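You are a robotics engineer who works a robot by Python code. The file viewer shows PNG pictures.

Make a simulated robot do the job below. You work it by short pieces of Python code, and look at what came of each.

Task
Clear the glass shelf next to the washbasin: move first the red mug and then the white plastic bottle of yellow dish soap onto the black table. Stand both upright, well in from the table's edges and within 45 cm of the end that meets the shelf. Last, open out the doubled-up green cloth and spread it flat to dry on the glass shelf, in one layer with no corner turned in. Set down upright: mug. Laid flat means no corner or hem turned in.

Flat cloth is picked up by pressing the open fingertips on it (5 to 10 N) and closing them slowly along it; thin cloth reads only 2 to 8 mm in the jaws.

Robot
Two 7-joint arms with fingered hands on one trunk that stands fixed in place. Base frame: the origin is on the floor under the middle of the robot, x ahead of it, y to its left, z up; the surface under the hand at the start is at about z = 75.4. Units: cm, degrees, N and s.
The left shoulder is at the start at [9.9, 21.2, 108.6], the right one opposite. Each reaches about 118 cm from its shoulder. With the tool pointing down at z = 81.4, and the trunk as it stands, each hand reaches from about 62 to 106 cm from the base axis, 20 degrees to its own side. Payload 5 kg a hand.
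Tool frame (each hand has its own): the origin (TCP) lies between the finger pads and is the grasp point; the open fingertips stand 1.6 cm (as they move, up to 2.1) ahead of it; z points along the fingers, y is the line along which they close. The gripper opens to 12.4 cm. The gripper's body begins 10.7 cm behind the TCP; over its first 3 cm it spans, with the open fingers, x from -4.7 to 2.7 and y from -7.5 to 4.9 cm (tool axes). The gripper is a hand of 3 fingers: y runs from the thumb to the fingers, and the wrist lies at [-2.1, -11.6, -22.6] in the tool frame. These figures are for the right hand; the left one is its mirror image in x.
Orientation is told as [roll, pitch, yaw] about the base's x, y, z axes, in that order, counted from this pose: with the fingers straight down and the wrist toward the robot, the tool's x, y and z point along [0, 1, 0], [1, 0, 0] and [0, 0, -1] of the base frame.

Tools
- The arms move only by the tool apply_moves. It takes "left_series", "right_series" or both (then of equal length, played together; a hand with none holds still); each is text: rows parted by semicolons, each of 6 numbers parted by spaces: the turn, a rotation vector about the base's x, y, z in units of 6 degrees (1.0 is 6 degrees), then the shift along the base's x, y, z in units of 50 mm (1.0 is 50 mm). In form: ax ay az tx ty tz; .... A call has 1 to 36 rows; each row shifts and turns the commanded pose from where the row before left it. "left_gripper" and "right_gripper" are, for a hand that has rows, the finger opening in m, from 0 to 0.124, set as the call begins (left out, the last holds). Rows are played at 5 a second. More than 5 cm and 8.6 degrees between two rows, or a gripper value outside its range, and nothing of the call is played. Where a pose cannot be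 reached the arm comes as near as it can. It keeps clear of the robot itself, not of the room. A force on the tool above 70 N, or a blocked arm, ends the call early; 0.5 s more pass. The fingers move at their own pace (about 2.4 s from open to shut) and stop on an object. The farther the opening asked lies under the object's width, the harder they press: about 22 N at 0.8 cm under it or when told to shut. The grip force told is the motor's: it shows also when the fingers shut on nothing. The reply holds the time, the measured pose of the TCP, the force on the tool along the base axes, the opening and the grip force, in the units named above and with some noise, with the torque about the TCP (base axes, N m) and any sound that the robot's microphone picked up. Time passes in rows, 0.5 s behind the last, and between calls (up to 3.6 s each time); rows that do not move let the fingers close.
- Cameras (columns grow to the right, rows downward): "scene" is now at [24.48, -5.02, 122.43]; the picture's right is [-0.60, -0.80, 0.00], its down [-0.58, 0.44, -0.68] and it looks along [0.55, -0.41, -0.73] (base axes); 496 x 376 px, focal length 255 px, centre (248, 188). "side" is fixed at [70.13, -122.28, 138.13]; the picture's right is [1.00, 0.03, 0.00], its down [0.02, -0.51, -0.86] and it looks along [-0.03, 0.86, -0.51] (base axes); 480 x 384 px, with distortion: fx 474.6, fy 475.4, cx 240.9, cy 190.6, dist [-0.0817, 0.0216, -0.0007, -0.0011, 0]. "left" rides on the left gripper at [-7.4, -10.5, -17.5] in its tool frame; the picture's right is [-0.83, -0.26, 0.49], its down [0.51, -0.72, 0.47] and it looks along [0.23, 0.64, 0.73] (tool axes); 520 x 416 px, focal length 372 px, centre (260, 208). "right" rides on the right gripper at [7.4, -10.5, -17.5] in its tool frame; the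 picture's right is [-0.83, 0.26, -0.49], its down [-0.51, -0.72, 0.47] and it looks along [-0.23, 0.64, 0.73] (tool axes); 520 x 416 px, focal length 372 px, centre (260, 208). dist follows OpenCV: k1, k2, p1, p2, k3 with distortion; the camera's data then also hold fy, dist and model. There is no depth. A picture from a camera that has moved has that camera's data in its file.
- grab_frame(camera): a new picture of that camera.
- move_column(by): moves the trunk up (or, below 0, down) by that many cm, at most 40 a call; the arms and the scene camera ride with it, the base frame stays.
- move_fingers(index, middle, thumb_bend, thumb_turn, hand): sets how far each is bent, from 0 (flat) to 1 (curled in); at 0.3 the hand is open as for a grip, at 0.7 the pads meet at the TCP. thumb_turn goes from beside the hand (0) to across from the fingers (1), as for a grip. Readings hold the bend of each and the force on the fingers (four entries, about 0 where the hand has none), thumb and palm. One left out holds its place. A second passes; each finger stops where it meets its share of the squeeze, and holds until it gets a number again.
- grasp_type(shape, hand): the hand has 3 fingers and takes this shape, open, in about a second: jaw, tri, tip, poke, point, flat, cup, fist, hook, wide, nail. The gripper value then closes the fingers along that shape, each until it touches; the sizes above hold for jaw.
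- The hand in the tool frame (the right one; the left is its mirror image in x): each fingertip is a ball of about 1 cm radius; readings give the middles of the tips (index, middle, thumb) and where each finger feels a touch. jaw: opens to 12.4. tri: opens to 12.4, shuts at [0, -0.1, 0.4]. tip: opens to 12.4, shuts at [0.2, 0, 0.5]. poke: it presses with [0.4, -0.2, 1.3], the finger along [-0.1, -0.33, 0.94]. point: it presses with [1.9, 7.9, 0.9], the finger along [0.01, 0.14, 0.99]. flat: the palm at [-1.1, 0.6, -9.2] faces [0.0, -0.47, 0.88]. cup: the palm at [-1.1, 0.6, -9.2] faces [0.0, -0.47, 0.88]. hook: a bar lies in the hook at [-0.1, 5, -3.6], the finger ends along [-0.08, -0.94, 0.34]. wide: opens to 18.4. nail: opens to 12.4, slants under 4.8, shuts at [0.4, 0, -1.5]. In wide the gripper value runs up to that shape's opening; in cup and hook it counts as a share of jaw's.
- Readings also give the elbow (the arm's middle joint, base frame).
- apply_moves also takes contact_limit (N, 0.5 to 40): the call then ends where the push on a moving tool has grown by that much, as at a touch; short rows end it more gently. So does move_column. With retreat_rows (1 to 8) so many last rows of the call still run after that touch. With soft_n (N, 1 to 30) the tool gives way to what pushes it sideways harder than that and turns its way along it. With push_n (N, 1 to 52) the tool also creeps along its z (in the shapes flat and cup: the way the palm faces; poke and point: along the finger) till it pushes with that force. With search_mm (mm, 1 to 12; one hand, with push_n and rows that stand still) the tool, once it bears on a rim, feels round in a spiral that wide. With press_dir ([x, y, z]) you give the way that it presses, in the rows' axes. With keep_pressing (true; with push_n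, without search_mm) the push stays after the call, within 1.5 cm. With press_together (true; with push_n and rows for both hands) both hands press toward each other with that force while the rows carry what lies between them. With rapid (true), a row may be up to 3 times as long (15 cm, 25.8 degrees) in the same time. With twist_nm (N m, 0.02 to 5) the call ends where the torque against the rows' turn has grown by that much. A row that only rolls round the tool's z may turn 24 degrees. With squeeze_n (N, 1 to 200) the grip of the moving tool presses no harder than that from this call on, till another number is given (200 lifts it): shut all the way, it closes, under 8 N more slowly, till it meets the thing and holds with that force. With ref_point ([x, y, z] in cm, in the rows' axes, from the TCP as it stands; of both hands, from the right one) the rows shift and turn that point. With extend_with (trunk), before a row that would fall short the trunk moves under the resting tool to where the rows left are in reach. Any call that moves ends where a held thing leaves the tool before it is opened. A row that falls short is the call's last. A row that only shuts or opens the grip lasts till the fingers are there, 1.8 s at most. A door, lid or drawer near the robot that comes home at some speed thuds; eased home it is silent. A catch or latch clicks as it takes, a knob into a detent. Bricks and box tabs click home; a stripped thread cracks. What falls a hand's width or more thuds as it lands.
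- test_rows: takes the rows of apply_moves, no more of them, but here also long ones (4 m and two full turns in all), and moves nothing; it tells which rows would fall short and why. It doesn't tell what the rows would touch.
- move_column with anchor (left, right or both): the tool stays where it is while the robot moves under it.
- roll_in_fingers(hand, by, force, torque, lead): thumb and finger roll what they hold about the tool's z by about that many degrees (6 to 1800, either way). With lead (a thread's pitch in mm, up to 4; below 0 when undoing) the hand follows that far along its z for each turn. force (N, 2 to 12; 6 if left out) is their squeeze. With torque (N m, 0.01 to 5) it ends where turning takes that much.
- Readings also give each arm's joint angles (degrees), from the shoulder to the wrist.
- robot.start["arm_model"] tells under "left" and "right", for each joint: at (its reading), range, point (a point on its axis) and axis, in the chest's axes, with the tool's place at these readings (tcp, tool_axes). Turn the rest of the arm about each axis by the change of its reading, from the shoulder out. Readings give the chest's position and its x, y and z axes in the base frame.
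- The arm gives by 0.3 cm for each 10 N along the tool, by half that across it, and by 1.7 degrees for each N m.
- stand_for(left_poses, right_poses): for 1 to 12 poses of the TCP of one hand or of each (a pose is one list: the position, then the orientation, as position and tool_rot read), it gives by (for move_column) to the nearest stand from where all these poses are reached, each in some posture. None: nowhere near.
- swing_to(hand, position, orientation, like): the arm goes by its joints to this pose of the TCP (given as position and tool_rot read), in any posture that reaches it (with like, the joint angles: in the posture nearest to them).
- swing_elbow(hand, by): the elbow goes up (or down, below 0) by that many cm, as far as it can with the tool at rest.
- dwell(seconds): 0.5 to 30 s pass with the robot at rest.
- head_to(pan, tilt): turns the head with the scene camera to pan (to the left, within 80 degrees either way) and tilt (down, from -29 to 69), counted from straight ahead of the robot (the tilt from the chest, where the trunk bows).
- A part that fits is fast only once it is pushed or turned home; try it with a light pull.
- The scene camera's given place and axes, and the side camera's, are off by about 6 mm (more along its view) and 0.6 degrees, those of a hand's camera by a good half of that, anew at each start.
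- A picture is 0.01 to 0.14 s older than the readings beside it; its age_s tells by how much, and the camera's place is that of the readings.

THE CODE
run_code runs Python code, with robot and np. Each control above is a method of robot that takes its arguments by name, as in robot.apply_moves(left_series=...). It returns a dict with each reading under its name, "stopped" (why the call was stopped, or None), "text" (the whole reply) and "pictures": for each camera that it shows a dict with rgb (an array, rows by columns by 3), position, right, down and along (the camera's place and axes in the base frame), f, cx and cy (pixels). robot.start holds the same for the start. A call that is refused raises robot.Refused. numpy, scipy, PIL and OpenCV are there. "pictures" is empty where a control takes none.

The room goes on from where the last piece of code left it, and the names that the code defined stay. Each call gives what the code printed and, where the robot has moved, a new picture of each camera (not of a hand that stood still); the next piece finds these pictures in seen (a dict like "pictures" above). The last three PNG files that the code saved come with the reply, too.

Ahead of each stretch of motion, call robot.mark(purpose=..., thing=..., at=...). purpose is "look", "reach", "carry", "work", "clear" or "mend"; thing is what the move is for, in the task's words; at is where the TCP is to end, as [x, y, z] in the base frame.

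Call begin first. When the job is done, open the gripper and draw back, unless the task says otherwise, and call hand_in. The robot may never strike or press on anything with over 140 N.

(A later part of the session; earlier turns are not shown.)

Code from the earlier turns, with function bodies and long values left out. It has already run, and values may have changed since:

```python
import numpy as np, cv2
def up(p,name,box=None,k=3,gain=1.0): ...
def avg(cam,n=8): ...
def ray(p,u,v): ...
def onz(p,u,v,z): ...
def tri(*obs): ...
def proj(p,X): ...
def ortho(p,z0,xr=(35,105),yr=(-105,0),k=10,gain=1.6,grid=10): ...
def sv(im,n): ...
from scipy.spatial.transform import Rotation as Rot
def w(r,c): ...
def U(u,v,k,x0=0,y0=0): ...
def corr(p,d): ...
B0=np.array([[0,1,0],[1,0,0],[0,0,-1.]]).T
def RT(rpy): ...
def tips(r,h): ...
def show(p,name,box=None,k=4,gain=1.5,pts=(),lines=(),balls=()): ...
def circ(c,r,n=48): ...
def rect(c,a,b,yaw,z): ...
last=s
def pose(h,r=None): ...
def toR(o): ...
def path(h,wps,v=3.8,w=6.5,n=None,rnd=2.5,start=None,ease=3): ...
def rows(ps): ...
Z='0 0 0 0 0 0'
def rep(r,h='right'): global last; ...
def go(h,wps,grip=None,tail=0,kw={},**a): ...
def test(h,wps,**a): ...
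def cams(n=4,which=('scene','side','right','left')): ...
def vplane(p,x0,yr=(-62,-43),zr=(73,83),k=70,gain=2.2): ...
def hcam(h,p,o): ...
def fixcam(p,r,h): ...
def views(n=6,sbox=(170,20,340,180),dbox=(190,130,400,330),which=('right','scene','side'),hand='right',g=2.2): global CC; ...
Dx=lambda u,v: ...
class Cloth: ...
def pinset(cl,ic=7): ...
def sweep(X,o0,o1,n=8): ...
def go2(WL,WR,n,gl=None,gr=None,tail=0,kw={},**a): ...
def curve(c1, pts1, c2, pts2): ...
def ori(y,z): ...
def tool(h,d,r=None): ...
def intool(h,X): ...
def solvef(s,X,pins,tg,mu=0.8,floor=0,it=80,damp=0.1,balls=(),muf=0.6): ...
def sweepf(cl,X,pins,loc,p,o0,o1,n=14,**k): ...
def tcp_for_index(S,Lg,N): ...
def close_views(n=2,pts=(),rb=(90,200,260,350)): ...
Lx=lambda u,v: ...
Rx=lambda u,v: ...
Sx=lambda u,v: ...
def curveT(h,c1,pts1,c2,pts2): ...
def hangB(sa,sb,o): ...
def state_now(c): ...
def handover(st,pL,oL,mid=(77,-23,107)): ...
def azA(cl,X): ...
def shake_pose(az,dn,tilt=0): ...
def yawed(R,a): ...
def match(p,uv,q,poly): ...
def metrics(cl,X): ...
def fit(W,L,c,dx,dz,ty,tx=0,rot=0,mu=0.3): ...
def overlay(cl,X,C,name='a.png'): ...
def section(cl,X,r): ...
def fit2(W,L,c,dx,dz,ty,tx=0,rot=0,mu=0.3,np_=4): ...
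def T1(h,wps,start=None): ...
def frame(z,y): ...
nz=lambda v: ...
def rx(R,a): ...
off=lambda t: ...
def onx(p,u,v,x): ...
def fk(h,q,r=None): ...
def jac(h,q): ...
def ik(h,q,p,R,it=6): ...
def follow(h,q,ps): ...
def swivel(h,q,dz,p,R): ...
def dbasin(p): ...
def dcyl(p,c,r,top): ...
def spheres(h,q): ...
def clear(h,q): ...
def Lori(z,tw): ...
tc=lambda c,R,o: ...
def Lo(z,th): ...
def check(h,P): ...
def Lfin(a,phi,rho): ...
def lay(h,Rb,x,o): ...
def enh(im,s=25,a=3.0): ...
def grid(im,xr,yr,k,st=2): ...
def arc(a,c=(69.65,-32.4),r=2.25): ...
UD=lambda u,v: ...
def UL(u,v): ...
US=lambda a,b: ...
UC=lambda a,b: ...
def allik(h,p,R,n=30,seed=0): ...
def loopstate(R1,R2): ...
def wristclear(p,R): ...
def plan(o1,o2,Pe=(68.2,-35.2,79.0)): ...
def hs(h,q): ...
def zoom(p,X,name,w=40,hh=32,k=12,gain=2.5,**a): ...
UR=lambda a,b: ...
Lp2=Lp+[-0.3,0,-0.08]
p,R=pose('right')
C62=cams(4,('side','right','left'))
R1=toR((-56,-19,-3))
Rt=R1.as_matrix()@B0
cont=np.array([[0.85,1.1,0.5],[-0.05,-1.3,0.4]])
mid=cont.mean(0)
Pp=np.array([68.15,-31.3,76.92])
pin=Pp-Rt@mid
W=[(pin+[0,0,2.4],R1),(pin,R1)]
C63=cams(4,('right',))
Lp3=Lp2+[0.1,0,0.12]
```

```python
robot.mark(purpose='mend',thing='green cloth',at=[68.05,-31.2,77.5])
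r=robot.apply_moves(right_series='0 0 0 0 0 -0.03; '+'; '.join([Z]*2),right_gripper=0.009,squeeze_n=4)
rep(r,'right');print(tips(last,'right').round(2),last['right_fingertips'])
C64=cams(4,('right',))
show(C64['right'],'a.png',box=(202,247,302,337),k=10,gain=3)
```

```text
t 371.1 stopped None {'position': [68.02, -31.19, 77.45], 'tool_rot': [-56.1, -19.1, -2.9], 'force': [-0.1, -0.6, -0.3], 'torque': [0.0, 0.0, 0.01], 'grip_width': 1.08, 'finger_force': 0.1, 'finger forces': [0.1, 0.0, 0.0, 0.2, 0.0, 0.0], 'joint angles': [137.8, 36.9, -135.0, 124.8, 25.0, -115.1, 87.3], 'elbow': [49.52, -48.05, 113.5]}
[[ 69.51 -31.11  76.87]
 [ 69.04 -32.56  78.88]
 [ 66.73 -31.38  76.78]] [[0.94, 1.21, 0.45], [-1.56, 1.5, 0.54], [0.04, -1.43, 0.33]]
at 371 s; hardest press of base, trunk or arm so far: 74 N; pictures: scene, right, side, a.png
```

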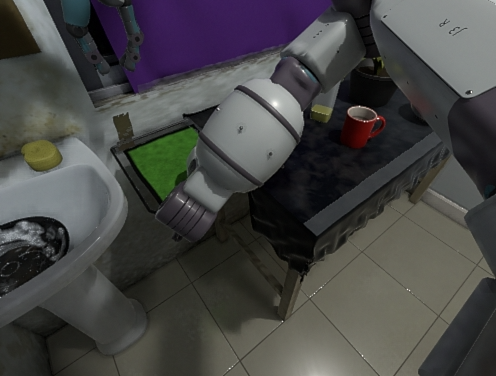

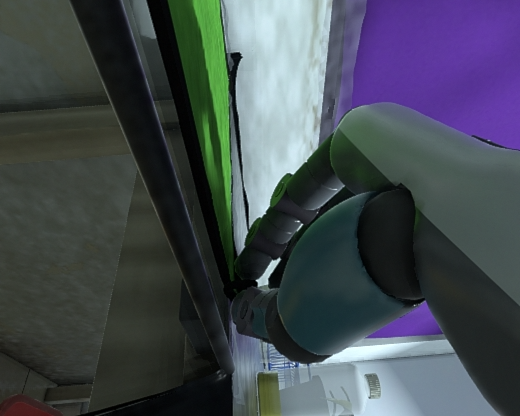

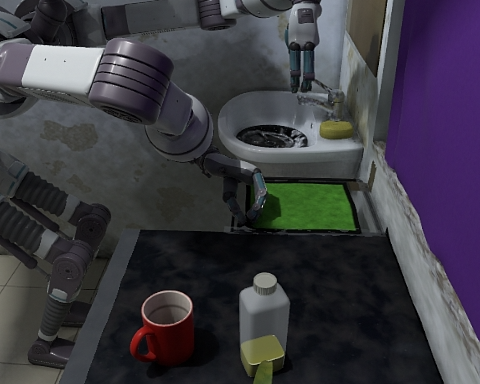

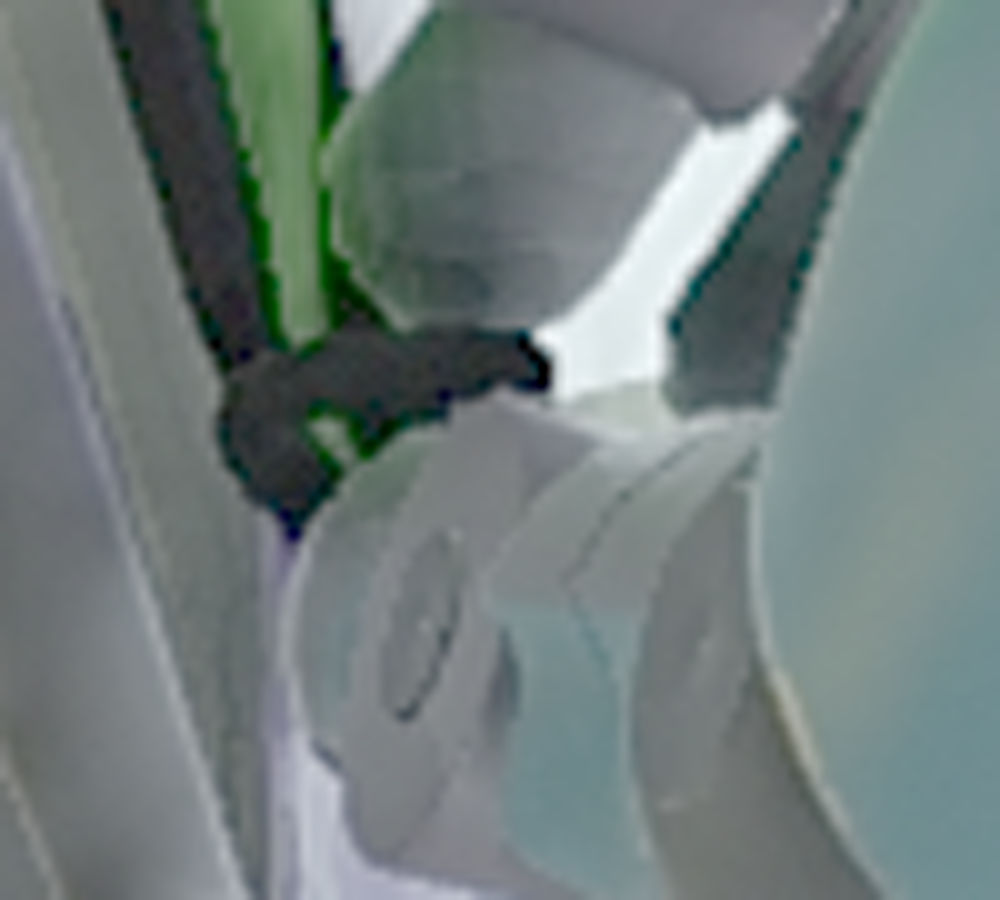

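```python
r=robot.apply_moves(right_series='; '.join([Z]*3),right_gripper=0.0,squeeze_n=4)
rep(r,'right');print(tips(last,'right').round(2),last['right_fingertips'],[ (k,last[k]) for k in last if 'touch' in k])
C65=cams(2,('right',))
show(C65['right'],'a.png',box=(202,247,302,337),k=10,gain=3)
```

```text
t 372.6 stopped None {'position': [68.02, -31.2, 77.45], 'tool_rot': [-56.1, -19.2, -2.9], 'force': [0.8, -0.3, -0.6], 'torque': [0.03, -0.02, -0.01], 'grip_width': 0.0, 'finger_force': 4.1, 'finger forces': [0.1, 0.0, 0.0, 0.0, 0.0, 0.1], 'joint angles': [137.8, 36.9, -135.0, 124.8, 25.0, -115.1, 87.3], 'elbow': [49.52, -48.05, 113.5]}
[[ 69.1  -31.24  76.65]
 [ 67.85 -32.43  78.49]
 [ 67.16 -31.48  76.99]] [[0.93, 0.76, 0.61], [-1.53, 0.24, 0.46], [-0.05, -0.95, 0.36]] []
at 373 s; hardest press of base, trunk or arm so far: 74 N; pictures: scene, right, side, a.png
```

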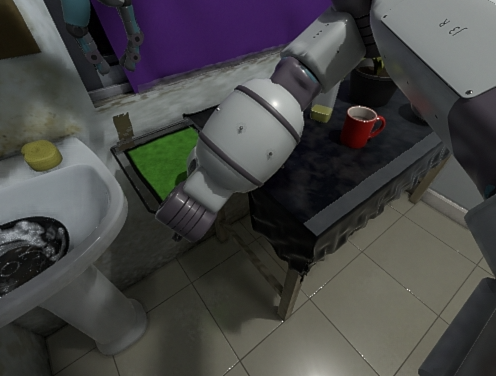

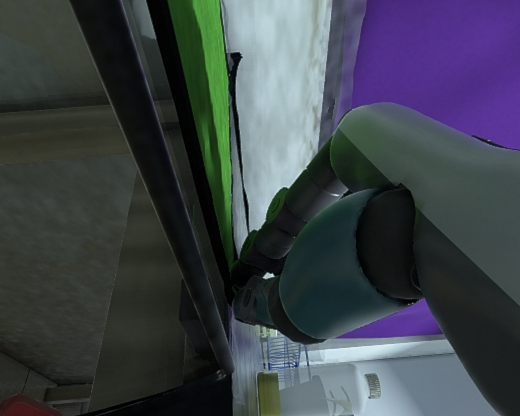

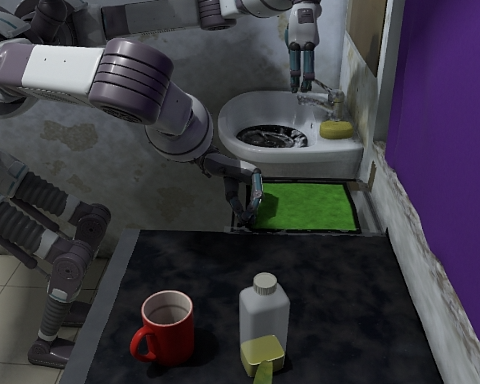

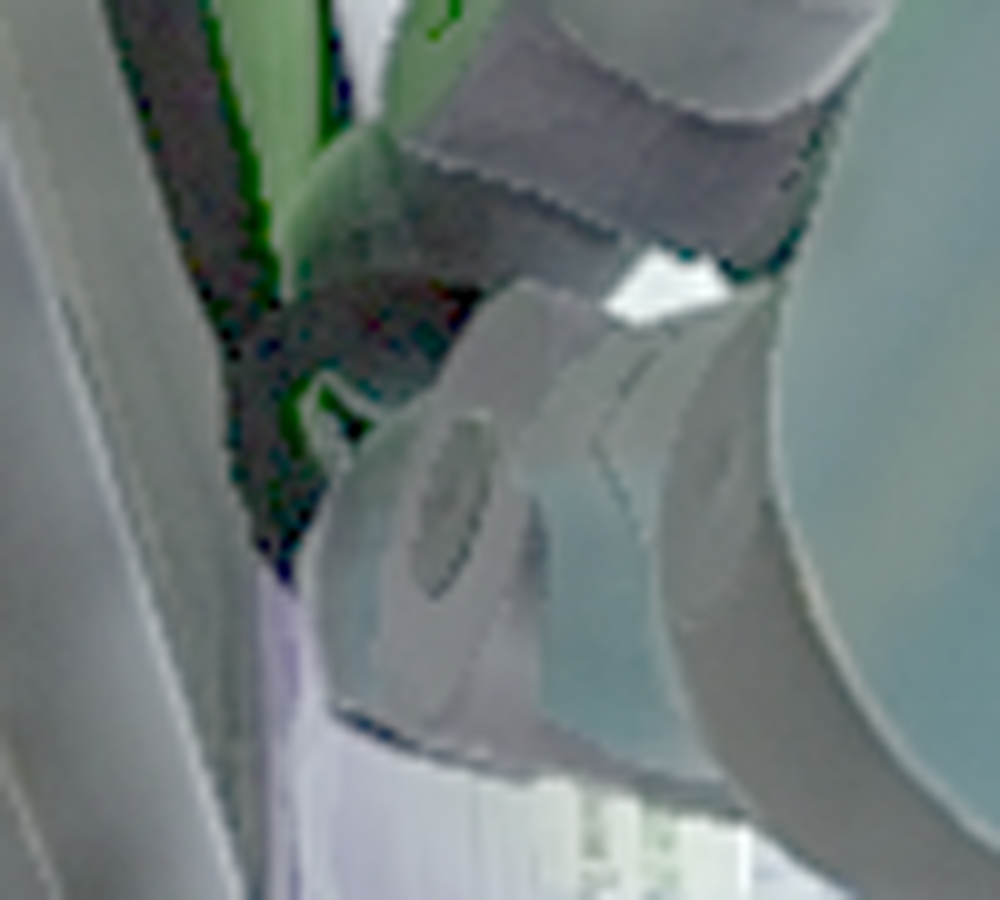

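```python
from scipy.spatial.transform import Slerp
p0,Ra=pose('right');Rb=toR((62,-3,-20))
root0=np.array([68.0,-32.85,77.0]);root1=np.array([67.9,-33.7,77.7]);roff=Ra.inv().apply(root0-p0)
sl=Slerp([0,1],Rot.concatenate([Ra,Rb]))
def flip(s):
    R=sl(s);rt=root0+(root1-root0)*s+np.array([0,0.25,0.6])*np.sin(np.pi*min(1,s**0.7))
    return rt-R.apply(roff),R
print(np.degrees((Rb*Ra.inv()).magnitude()))
ft=np.array(last['right_fingertips'])
for s in np.linspace(0,1,7):
    p,R=flip(s);print(round(s,2),p.round(2),R.as_euler('xyz',degrees=True).round(0),(p+ft@(R.as_matrix()@B0).T)[:,2].round(2))
S1=[0,0.02,0.06,0.115,0.175,0.23,0.26]
PA=[flip(s) for s in S1];PB=[flip(s) for s in np.linspace(0.26,1,15)]
check('right',PA+PB[1:]);print(robot.test_rows(right_series=rows(PA+PB[1:]))['text'][:500])
```

```text
116.25269309319393
0.0 [ 68.02 -31.2   77.45] [-56. -19.  -3.] [76.65 78.49 76.99]
0.17 [ 67.92 -31.39  78.55] [-36. -20.  -8.] [77.83 79.12 77.98]
0.33 [ 67.82 -31.87  79.2 ] [-15. -18. -12.] [78.65 79.24 78.58]
0.5 [ 67.72 -32.54  79.53] [  5. -16. -16.] [79.22 79.03 78.92]
0.67 [ 67.63 -33.31  79.57] [ 24. -12. -19.] [79.55 78.6  79.03]
0.83 [ 67.56 -34.09  79.36] [ 43.  -8. -20.] [79.65 78.02 78.94]
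1.0 [ 67.52 -34.81  78.95] [ 62.  -3. -20.] [79.52 77.4  78.68]
right [53.4  9.6 30.4 18.3  7.3 27.6  3.6] [[49.0, -48.0, 114.0], [36.0, -61.0, 114.0], [18.0, -68.0, 109.0], [14.0, -69.0, 107.0]] [ 117.   37. -135.  118.  -65. -115.   87.] [ 143.   89. -110.  134.   25.   -6.  212.]
right hand would fall short: row 20 (row 20: joint 7 at its end (1 is at the shoulder); short by 0.2 cm and 3.0 degrees; another posture of the arm reaches the last pose; with extend_with the robot looks for a place from which the rows are in reach)
right fingertips at the last pose, as now bent (base frame): [[68.6, -34.1, 79.5], [67.8, -35.1, 77.4], [66.9, -34.1, 78.7]]
at 373 s; hardest press of base, trunk or arm so far: 74 N; pictures: scene, side
```

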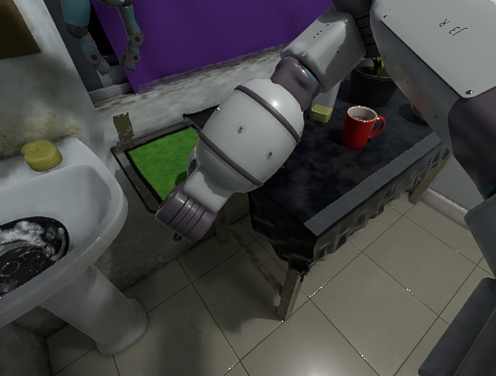

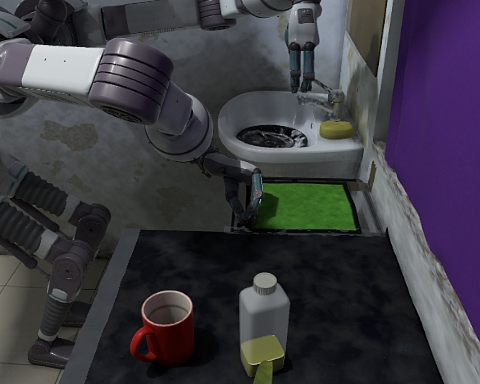

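```python
robot.mark(purpose='work',thing='green cloth',at=PB[-1][0].round(1).tolist())
r=robot.apply_moves(right_series=rows(PA));rep(r,'right');print(tips(last,'right').round(2),last['right_fingertips'])
C66=cams(2,('right','side','left'))
show(C66['right'],'a.png',box=(172,227,302,347),k=8,gain=3)
zoom(C66['side'],(67.5,-32,77),'c.png',w=30,hh=22,k=16,gain=3)
zoom(C66['left'],(67.5,-32,77),'b.png',gain=3.5)
```

```text
t 374.2 stopped None {'position': [67.98, -31.42, 79.04], 'tool_rot': [-24.0, -19.3, -10.5], 'force': [-0.3, 0.3, -0.6], 'torque': [0.01, 0.01, -0.01], 'grip_width': 0.0, 'finger_force': 4.4, 'finger forces': [0.1, 0.0, 0.0, 0.0, 0.0, 0.0], 'joint angles': [141.5, 56.9, -125.8, 133.2, 23.5, -93.7, 92.3], 'elbow': [38.6, -59.59, 112.85]}
[[ 69.1  -31.02  78.41]
 [ 67.85 -33.01  79.31]
 [ 67.16 -31.46  78.43]] [[0.93, 0.76, 0.61], [-1.53, 0.24, 0.46], [-0.05, -0.95, 0.36]]
c.png (213, 198, 273, 242) 16
b.png (358, 151, 438, 215) 12
at 374 s; hardest press of base, trunk or arm so far: 74 N; pictures: scene, right, side, a.png, c.png, b.png
```

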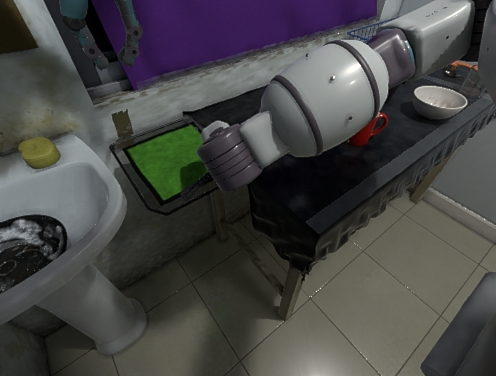

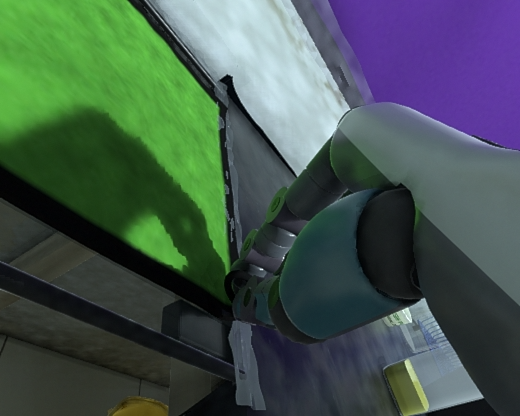

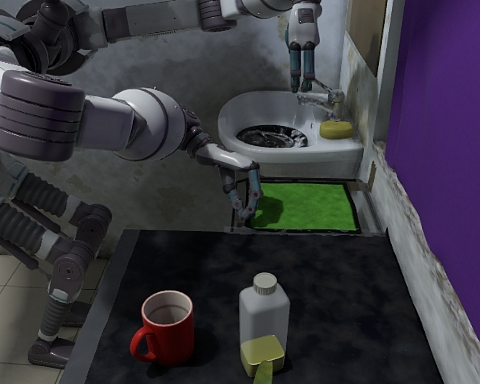

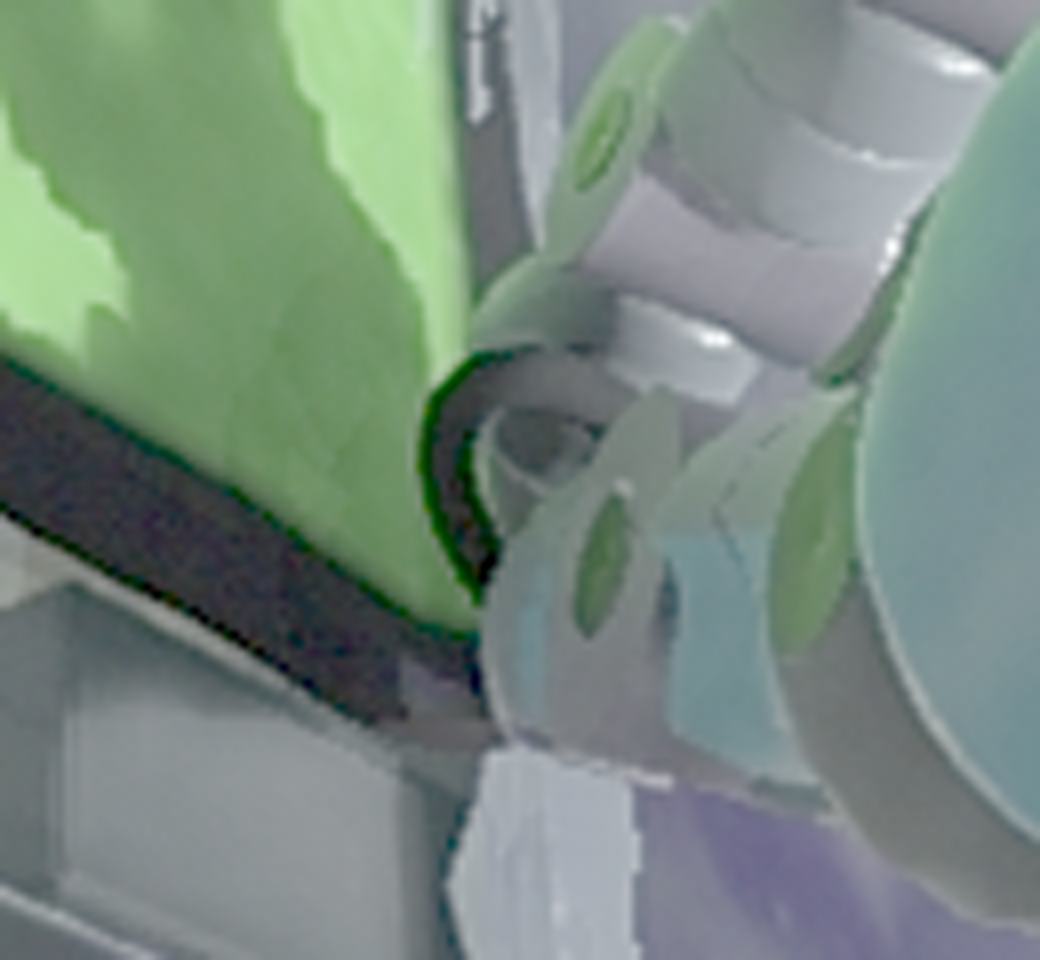

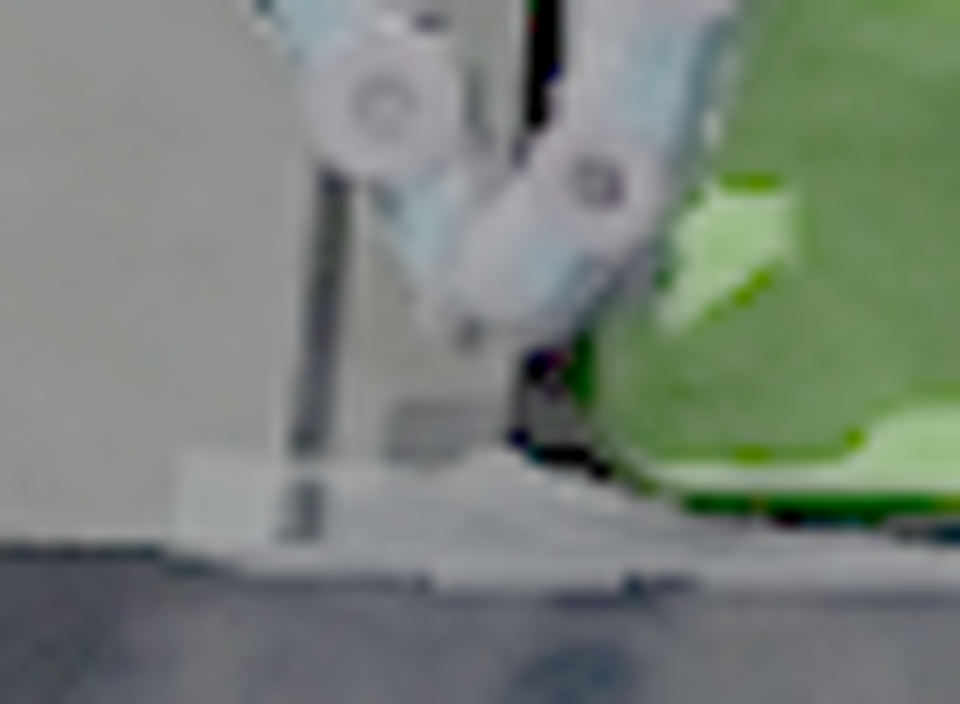

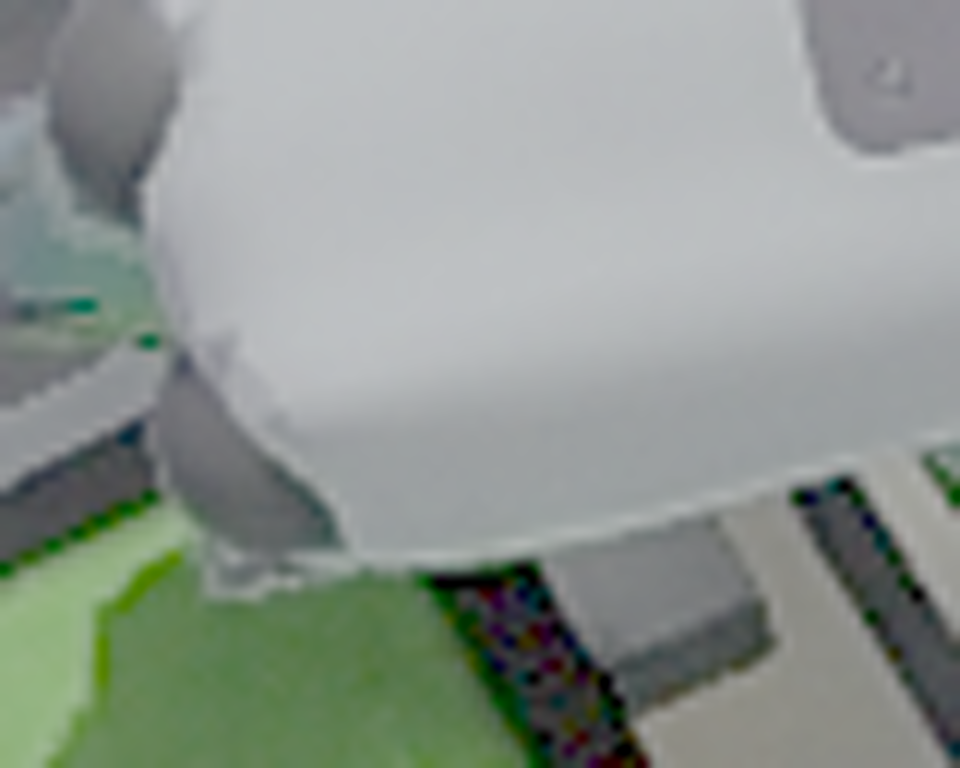

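```python
pc,Rc=pose('right');rootc=pc+Rc.apply(roff);print(rootc)
def flipB(o2,root1,n=16):
    Rb=toR(o2);sl=Slerp([0,1],Rot.concatenate([Rc,Rb]));i=np.arange(n)+0.5;vel=np.minimum(1,np.minimum(i,n-i)/2.5);S=np.r_[0,np.cumsum(vel)/vel.sum()].clip(0,1)
    return [(rootc+(np.array(root1)-rootc)*s-sl(s).apply(roff),sl(s)) for s in S]
for o2 in [(62,-3,-20),(60,-3,-15),(60,-8,-10),(62,-10,-20),(64,-10,-12),(58,-12,-15)]:
    PB=flipB(o2,(67.9,-33.7,77.7));print(o2,loopstate(Ra,o2),wristclear(PB[-1][0],o2));check('right',PB);print(robot.test_rows(right_series=rows(PB))['text'][:260])
```

```text
[ 68.09444281 -32.62085629  77.82746257]
(62, -3, -20) (61, 213, 60, array([0.54, 0.69, 0.48])) (array([ 49., -50.,  87.]), np.float64(19.2), np.float64(7.3))
right [60.  13.9 31.4 18.3  7.3 27.6  3.6] [[39.0, -60.0, 113.0], [28.0, -66.0, 110.0], [15.0, -69.0, 107.0], [14.0, -69.0, 106.0]] [ 131.   57. -126.  119.  -61.  -94.   93.] [ 142.   90. -121.  135.   27.   -6.  207.]
every row is in reach
right fingertips at the last pose, as now bent (base frame): [[68.5, -34.3, 79.4], [67.7, -35.3, 77.3], [66.8, -34.3, 78.6]]
(60, -3, -15) (63, 216, 62, array([0.48, 0.75, 0.45])) (array([ 51., -52.,  88.]), np.float64(17.2), np.float64(5.8))
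right [60.  13.9 31.4 17.2  5.8 25.7  4.1] [[39.0, -60.0, 113.0], [28.0, -66.0, 111.0], [15.0, -69.0, 107.0], [14.0, -69.0, 106.0]] [ 138.   57. -139.  117.   24.  -94.   91.] [ 150.   89. -122.  135.   51.    3.  111.]
every row is in reach
right fingertips at the last pose, as now bent (base frame): [[68.5, -34.2, 79.4], [67.8, -35.3, 77.4], [66.9, -34.4, 78.6]]
(60, -8, -10) (62, 215, 58, array([0.38, 0.8 , 0.47])) (array([ 51., -53.,  87.]), np.float64(15.8), np.float64(4.1))
right [60.  13.9 31.4 15.8  4.1 24.2  3.9] [[39.0, -60.0, 113.0], [27.0, -66.0, 110.0], [15.0, -69.0, 107.0], [15.0, -69.0, 106.0]] [ 133.   57. -131.  114.   18.  -94.   79.] [ 143.   89. -123.  135.   55.   10.  119.]
every row is in reach
right fingertips at the last pose, as now bent (base frame): [[68.4, -34.1, 79.5], [68.0, -35.3, 77.4], [66.8, -34.5, 78.6]]
(62, -10, -20) (60, 205, 55, array([0.48, 0.71, 0.51])) (array([ 48., -50.,  86.]), np.float64(20.2), np.float64(7.9))
right [60.  13.9 31.4 18.7  7.9 28.5  3.4] [[39.0, -60.0, 113.0], [27.0, -66.0, 110.0], [15.0, -69.0, 107.0], [14.0, -69.0, 106.0]] [ 133.   57. -127.  120.  -73.  -94.   93.] [ 142.   90. -122.  135.   24.  -11.  214.]
every row is in reach
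right fingertips at the last pose, as now bent (base frame): [[68.3, -34.2, 79.4], [67.7, -35.3, 77.3], [66.7, -34.3, 78.5]]
(64, -10, -12) (57, 215, 54, array([0.37, 0.76, 0.54])) (array([ 51., -53.,  85.]), np.float64(16.4), np.float64(4.2))
right [60.  13.9 31.4 13.5  4.2 24.4  2.7] [[39.0, -60.0, 113.0], [26.0, -66.0, 110.0], [14.0, -69.0, 107.0], [15.0, -69.0, 105.0]] [ 108.   57. -272.  114. -342.  -94.   93.] [280.  92. -97. 135.  26.  16. 468.]
every row is in reach
right fingertips at the last pose, as now bent (base frame): [[68.3, -34.2, 79.5], [68.0, -35.3, 77.3], [66.8, -34.5, 78.5]]
(58, -12, -15) (63, 203, 56, array([0.42, 0.78, 0.46])) (array([ 49., -51.,  87.]), np.float64(18.8), np.float64(6.8))
right [60.  13.9 31.4 18.5  6.8 27.1  4.2] [[39.0, -60.0, 113.0], [27.0, -66.0, 110.0], [15.0, -69.0, 107.0], [14.0, -69.0, 106.0]] [ 133.   57. -126.  119.  -89.  -94.   93.] [ 142.   90. -123.  135.   24.   -6.  225.]
every row is in reach
right fingertips at the last pose, as now bent (base frame): [[68.3, -34.1, 79.5], [67.8, -35.3, 77.4], [66.7, -34.3, 78.5]]
at 374 s; hardest press of base, trunk or arm so far: 74 N; pictures: scene, side
```

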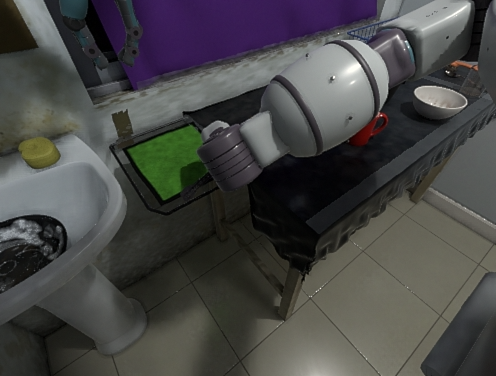

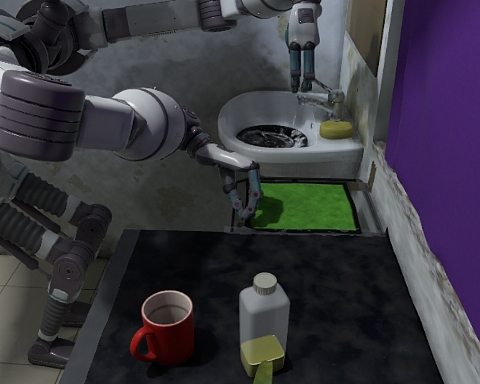

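```python
PB=flipB((60,-3,-15),(67.9,-33.8,77.6))
robot.mark(purpose='work',thing='green cloth',at=PB[-1][0].round(1).tolist())
r=robot.apply_moves(right_series=rows(PB));rep(r,'right');print(tips(last,'right').round(2),last['right_fingertips'],PB[-1][0])
C67=cams(3,('right','side','left'))
show(C67['right'],'a.png',box=(172,217,312,347),k=7,gain=3)
zoom(C67['left'],(67.5,-33,77),'b.png',gain=3.5)
```

```text
t 377.9 stopped None {'position': [67.66, -35.0, 78.75], 'tool_rot': [60.1, -3.1, -15.3], 'force': [0.7, 0.1, -0.3], 'torque': [0.01, 0.03, 0.0], 'grip_width': 0.0, 'finger_force': 3.9, 'finger forces': [0.1, 0.0, 0.0, 0.0, 0.0, 0.0], 'joint angles': [136.0, 88.7, -126.5, 116.3, 37.1, 3.6, 107.8], 'elbow': [14.56, -68.88, 106.65]}
[[ 68.63 -34.24  79.29]
 [ 67.88 -35.44  77.21]
 [ 66.83 -34.48  78.48]] [[0.93, 0.76, 0.61], [-1.53, 0.24, 0.46], [-0.05, -0.95, 0.36]] [ 67.6285828  -34.89279214  78.8874541 ]
b.png (354, 145, 434, 209) 12
at 378 s; hardest press of base, trunk or arm so far: 74 N; pictures: scene, right, side, a.png, b.png
```

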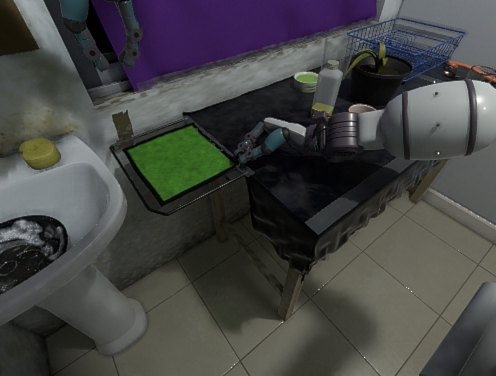

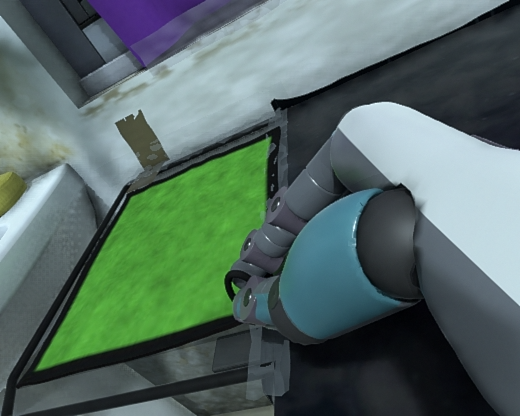

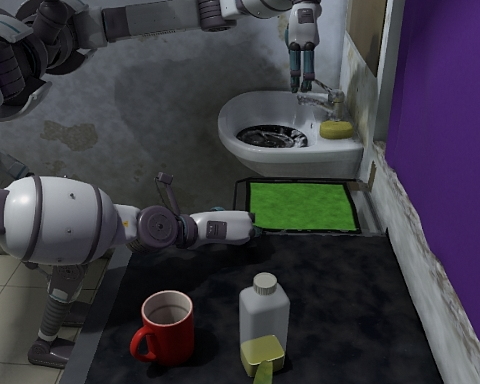

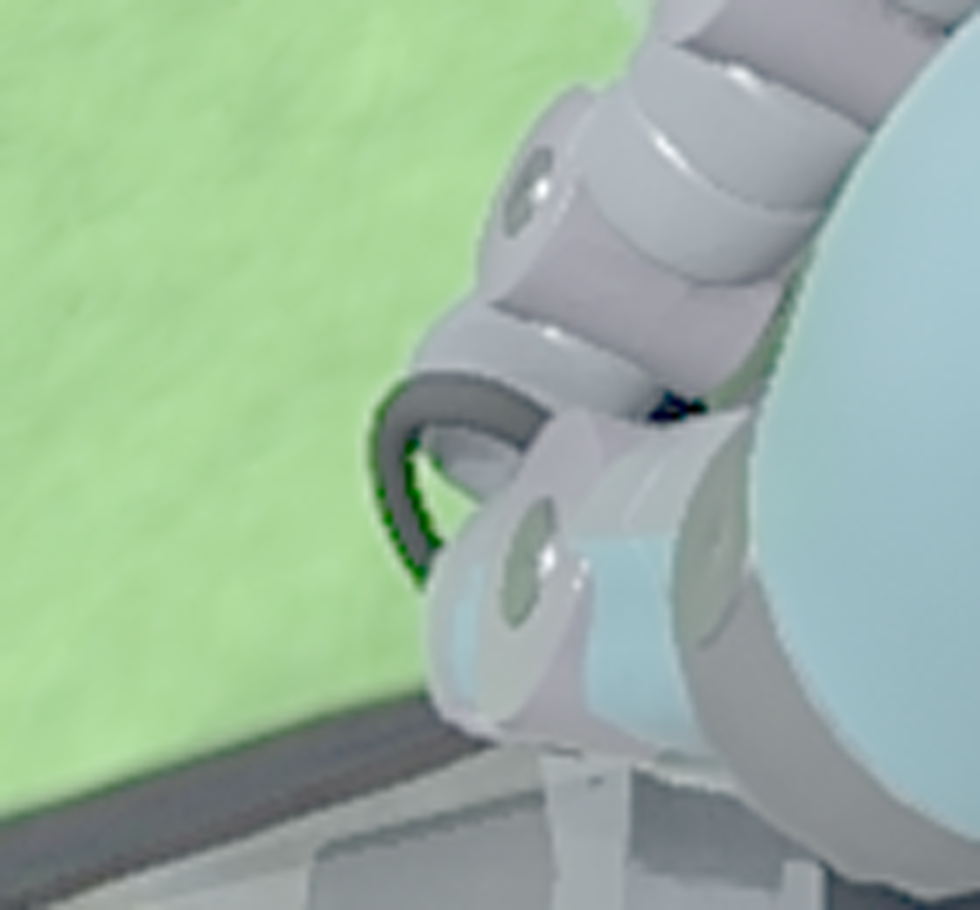

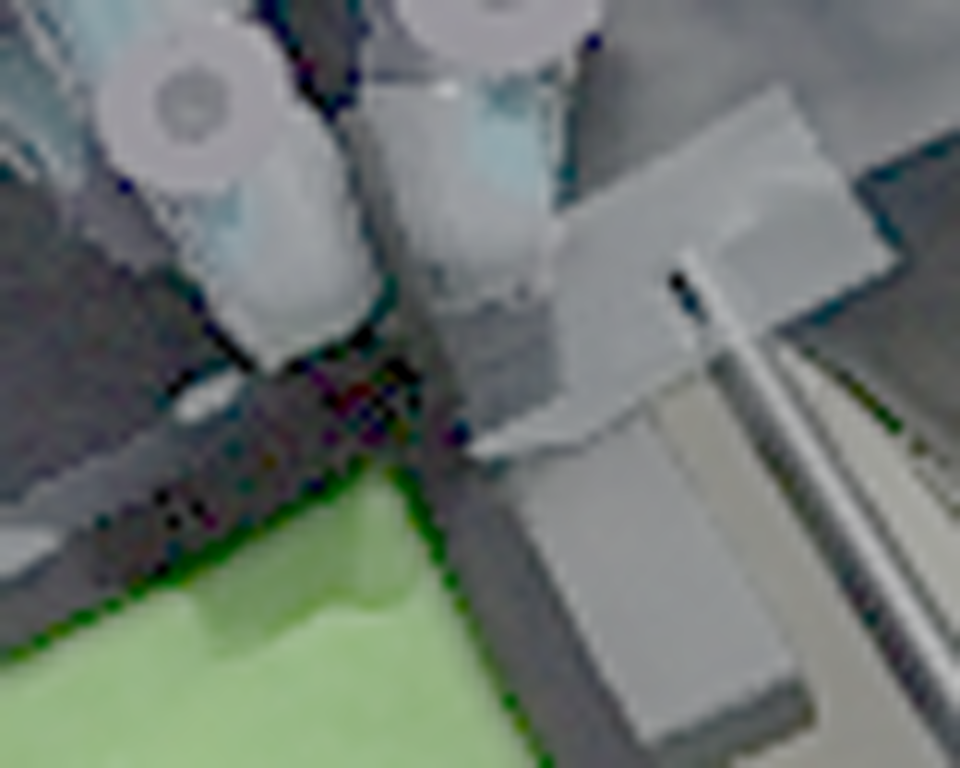

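```python
pl2=C67['left'];pr2=C67['right']
polyL=[U(a,b,12,354,145) for a,b in [(460,420),(440,360),(400,250),(365,160),(340,100)]]
for q in [(430,570),(395,490),(390,430),(430,392),(490,400),(540,428)]:
    print(q,match(pr2,U(*q,7,172,217),pl2,polyL))
print('green corner',onz(pl2,*U(380,462,12,354,145),76.0),onz(pl2,*U(380,462,12,354,145),76.5))
C67['scene']=cams(4,('scene',))['scene']
zoom(C67['scene'],(67.5,-34,78),'b.png',w=25,hh=20,k=18,gain=3,balls=tips(last,'right'))
```

```text
(430, 570) (array([ 67.96, -32.72,  78.38]), 0.0, 0.84)
(395, 490) (array([ 67.89, -33.02,  79.49]), 0.0, 1.58)
(390, 430) (array([ 67.83, -33.4 ,  80.21]), 0.0, 2.18)
(430, 392) (array([ 67.76, -33.99,  80.56]), 0.0, 2.86)
(490, 400) (array([ 67.72, -34.41,  80.31]), 0.0, 3.09)
(540, 428) (array([ 67.69, -34.64,  79.88]), 0.0, 3.03)
green corner [ 68.89218211 -33.41149891  76.        ] [ 68.91174393 -33.12250987  76.5       ]
b.png (215, 139, 265, 179) 18
at 378 s; hardest press of base, trunk or arm so far: 74 N; pictures: b.png
```

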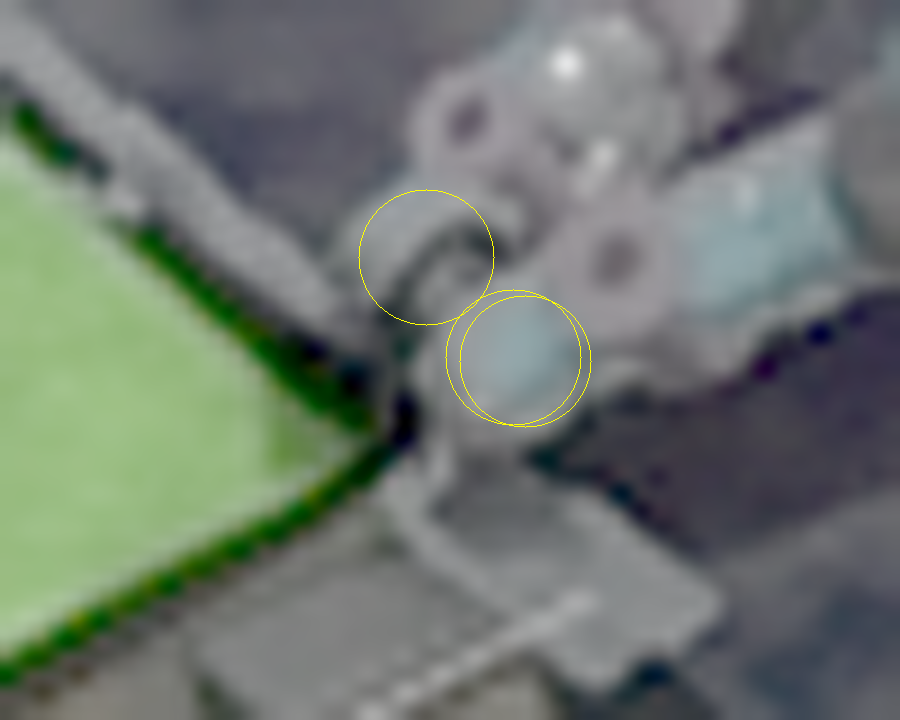

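```python
p,R=pose('right')
D=[(0,0,0),(-0.45,-0.35,0),(-1.05,-0.65,0),(-1.7,-0.9,0.05),(-2.4,-1.3,0.3),(-3.0,-2.0,0.9),(-3.4,-2.9,1.8),(-3.6,-3.6,2.6)]
PP=[(p+np.array(d),R) for d in D];check('right',PP)
robot.mark(purpose='clear',thing='green cloth',at=PP[-1][0].round(1).tolist())
r=robot.apply_moves(right_series=rows(PP),right_gripper=0.035,squeeze_n=12);rep(r,'right')
C68=cams(4)
zoom(C68['right'],(67.5,-34,76),'a.png',w=70,hh=60,k=7,gain=2.5)
zoom(C68['left'],(67.5,-34,76),'b.png',gain=3)
zoom(C68['scene'],(67.5,-34,76),'c.png',w=25,hh=20,k=18,gain=3)
```

```text
right [80.8 36.1 31.9 15.6  5.1 25.2  3.8] [[14.0, -69.0, 106.0], [13.0, -69.0, 106.0], [10.0, -69.0, 106.0], [9.0, -69.0, 107.0]] [ 117.   89. -128.  116.   -9.    4.  103.] [ 138.   96. -105.  119.   41.    7.  153.]
t 379.9 stopped None {'position': [64.01, -38.58, 81.55], 'tool_rot': [59.8, -3.0, -15.1], 'force': [0.0, 0.5, 0.7], 'torque': [-0.02, 0.0, -0.01], 'grip_width': 3.39, 'finger_force': 0.0, 'finger forces': [0.0, 0.1, 0.0, 0.0, 0.0, 0.0], 'joint angles': [114.2, 95.8, -102.0, 118.4, -11.2, 7.9, 155.5], 'elbow': [8.7, -69.12, 107.48]}
a.png (173, 249, 313, 369) 7
b.png (353, 143, 433, 207) 12
c.png (215, 144, 265, 184) 18
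at 380 s; hardest press of base, trunk or arm so far: 74 N; pictures: scene, right, side, a.png, b.png, c.png
```

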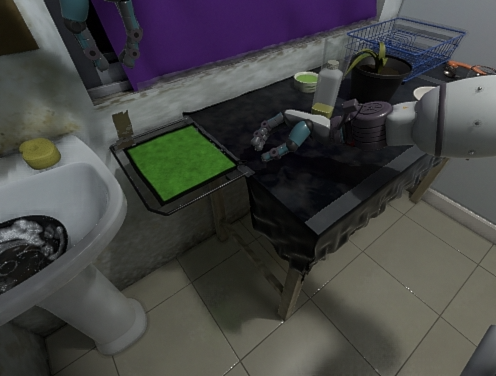

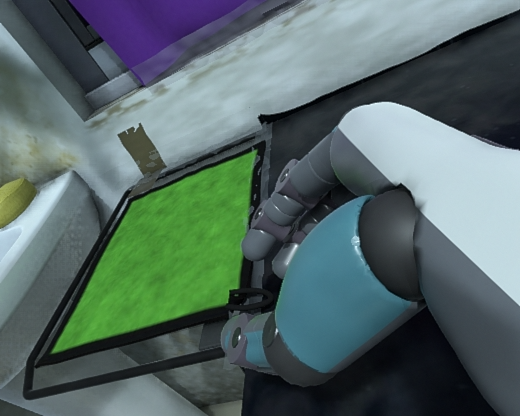

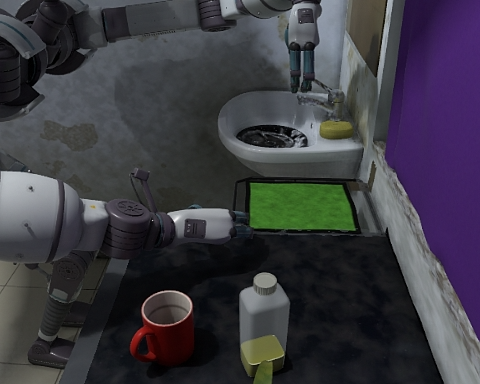

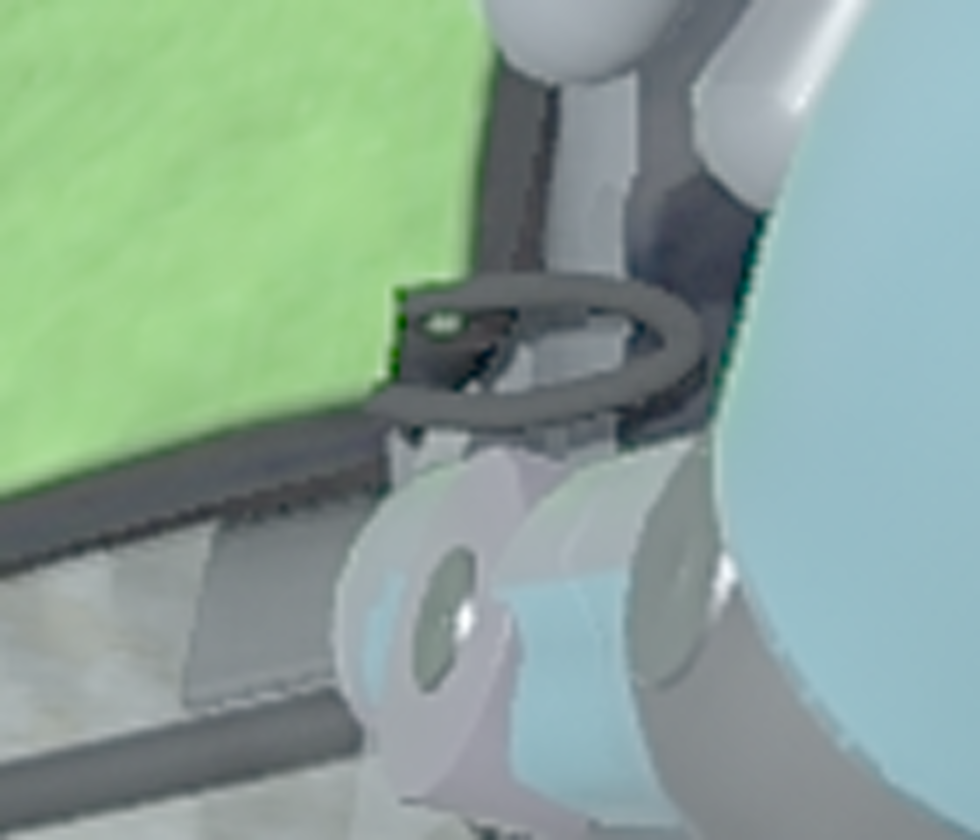

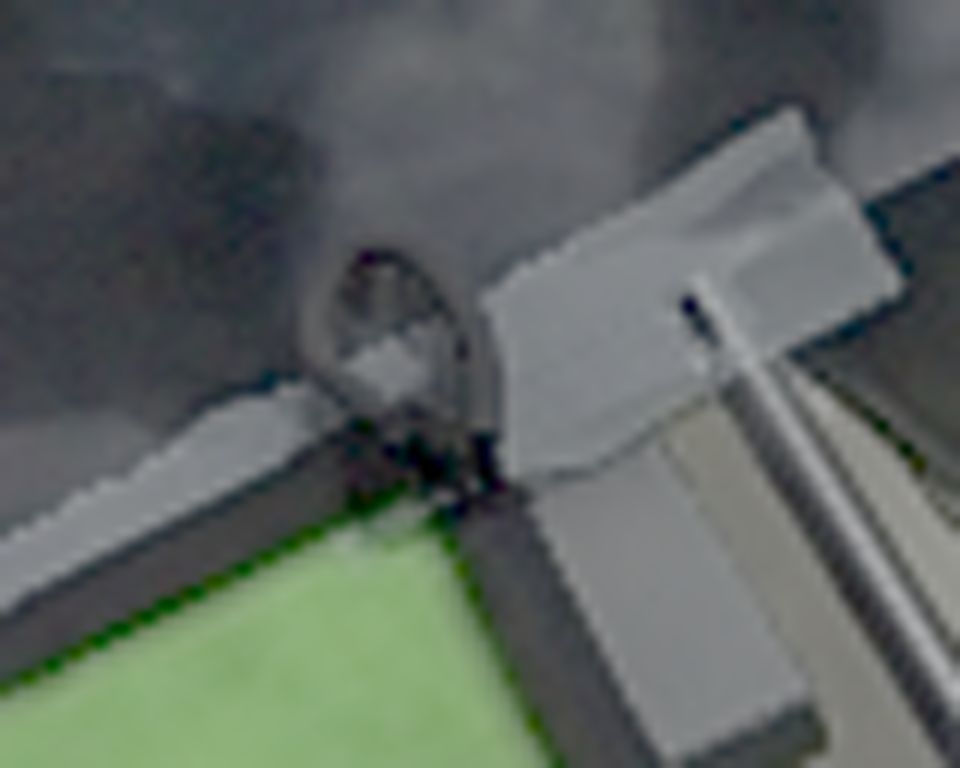

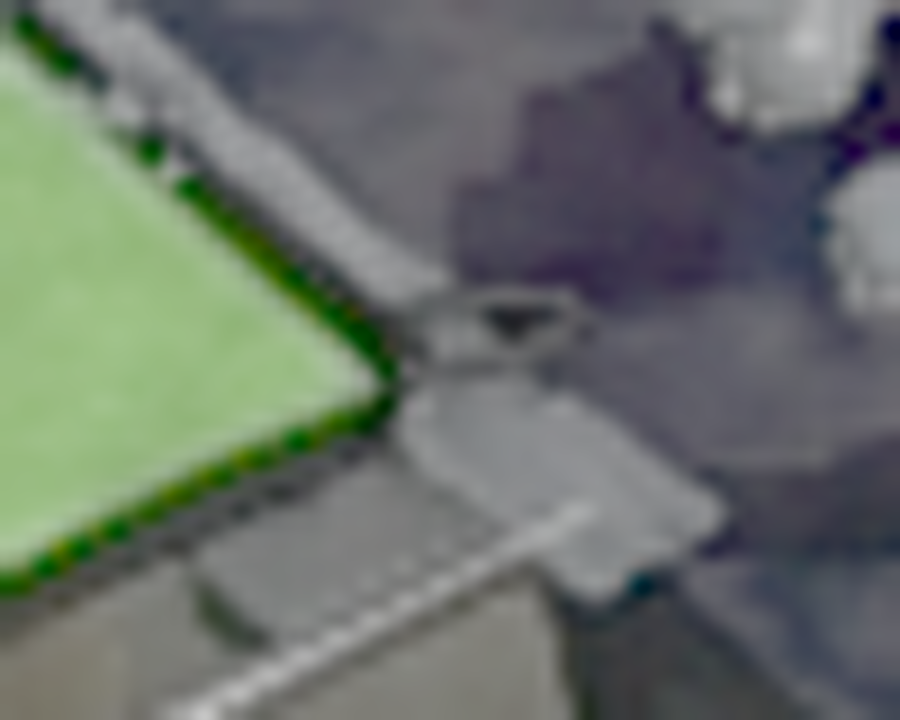

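```python
C68=cams(10)
show(C68['right'],'a.png',box=(213,274,283,324),k=14,gain=3.2)
show(C68['left'],'b.png',box=(368,155,408,195),k=22,gain=3.5)
pr3=C68['right'];pl3=C68['left'];sc3=C68['scene']
UR=lambda a,b:U(a,b,7,173,249);UL=lambda a,b:U(a,b,12,353,143);UC=lambda a,b:U(a,b,18,215,144)
print('far',tri((pr3,*UR(685,340)),(pl3,*UL(350,245))),tri((pr3,*UR(685,340)),(sc3,*UC(595,315))))
print('root in',tri((pr3,*UR(400,303)),(pl3,*UL(410,470))))
print('root out',tri((pr3,*UR(372,398)),(pl3,*UL(490,490))))
print('fold',onz(pr3,*UR(515,340),75.8),onz(pr3,*UR(390,475),75.8),onz(pr3,*UR(548,260),75.8))
```

```text
far (array([ 67.94, -36.4 ,  76.17]), [0.09, 0.09]) (array([ 67.6 , -36.44,  76.2 ]), [0.16, 0.16])
root in (array([ 68.74, -33.07,  76.88]), [0.09, 0.09])
root out (array([ 68.01, -32.59,  76.41]), [0.0, 0.0])
fold [ 68.83198039 -33.99027565  75.8       ] [ 67.41320702 -32.55310441  75.8       ] [ 69.8820392  -34.32000892  75.8       ]
at 380 s; hardest press of base, trunk or arm so far: 74 N; pictures: a.png, b.png
```

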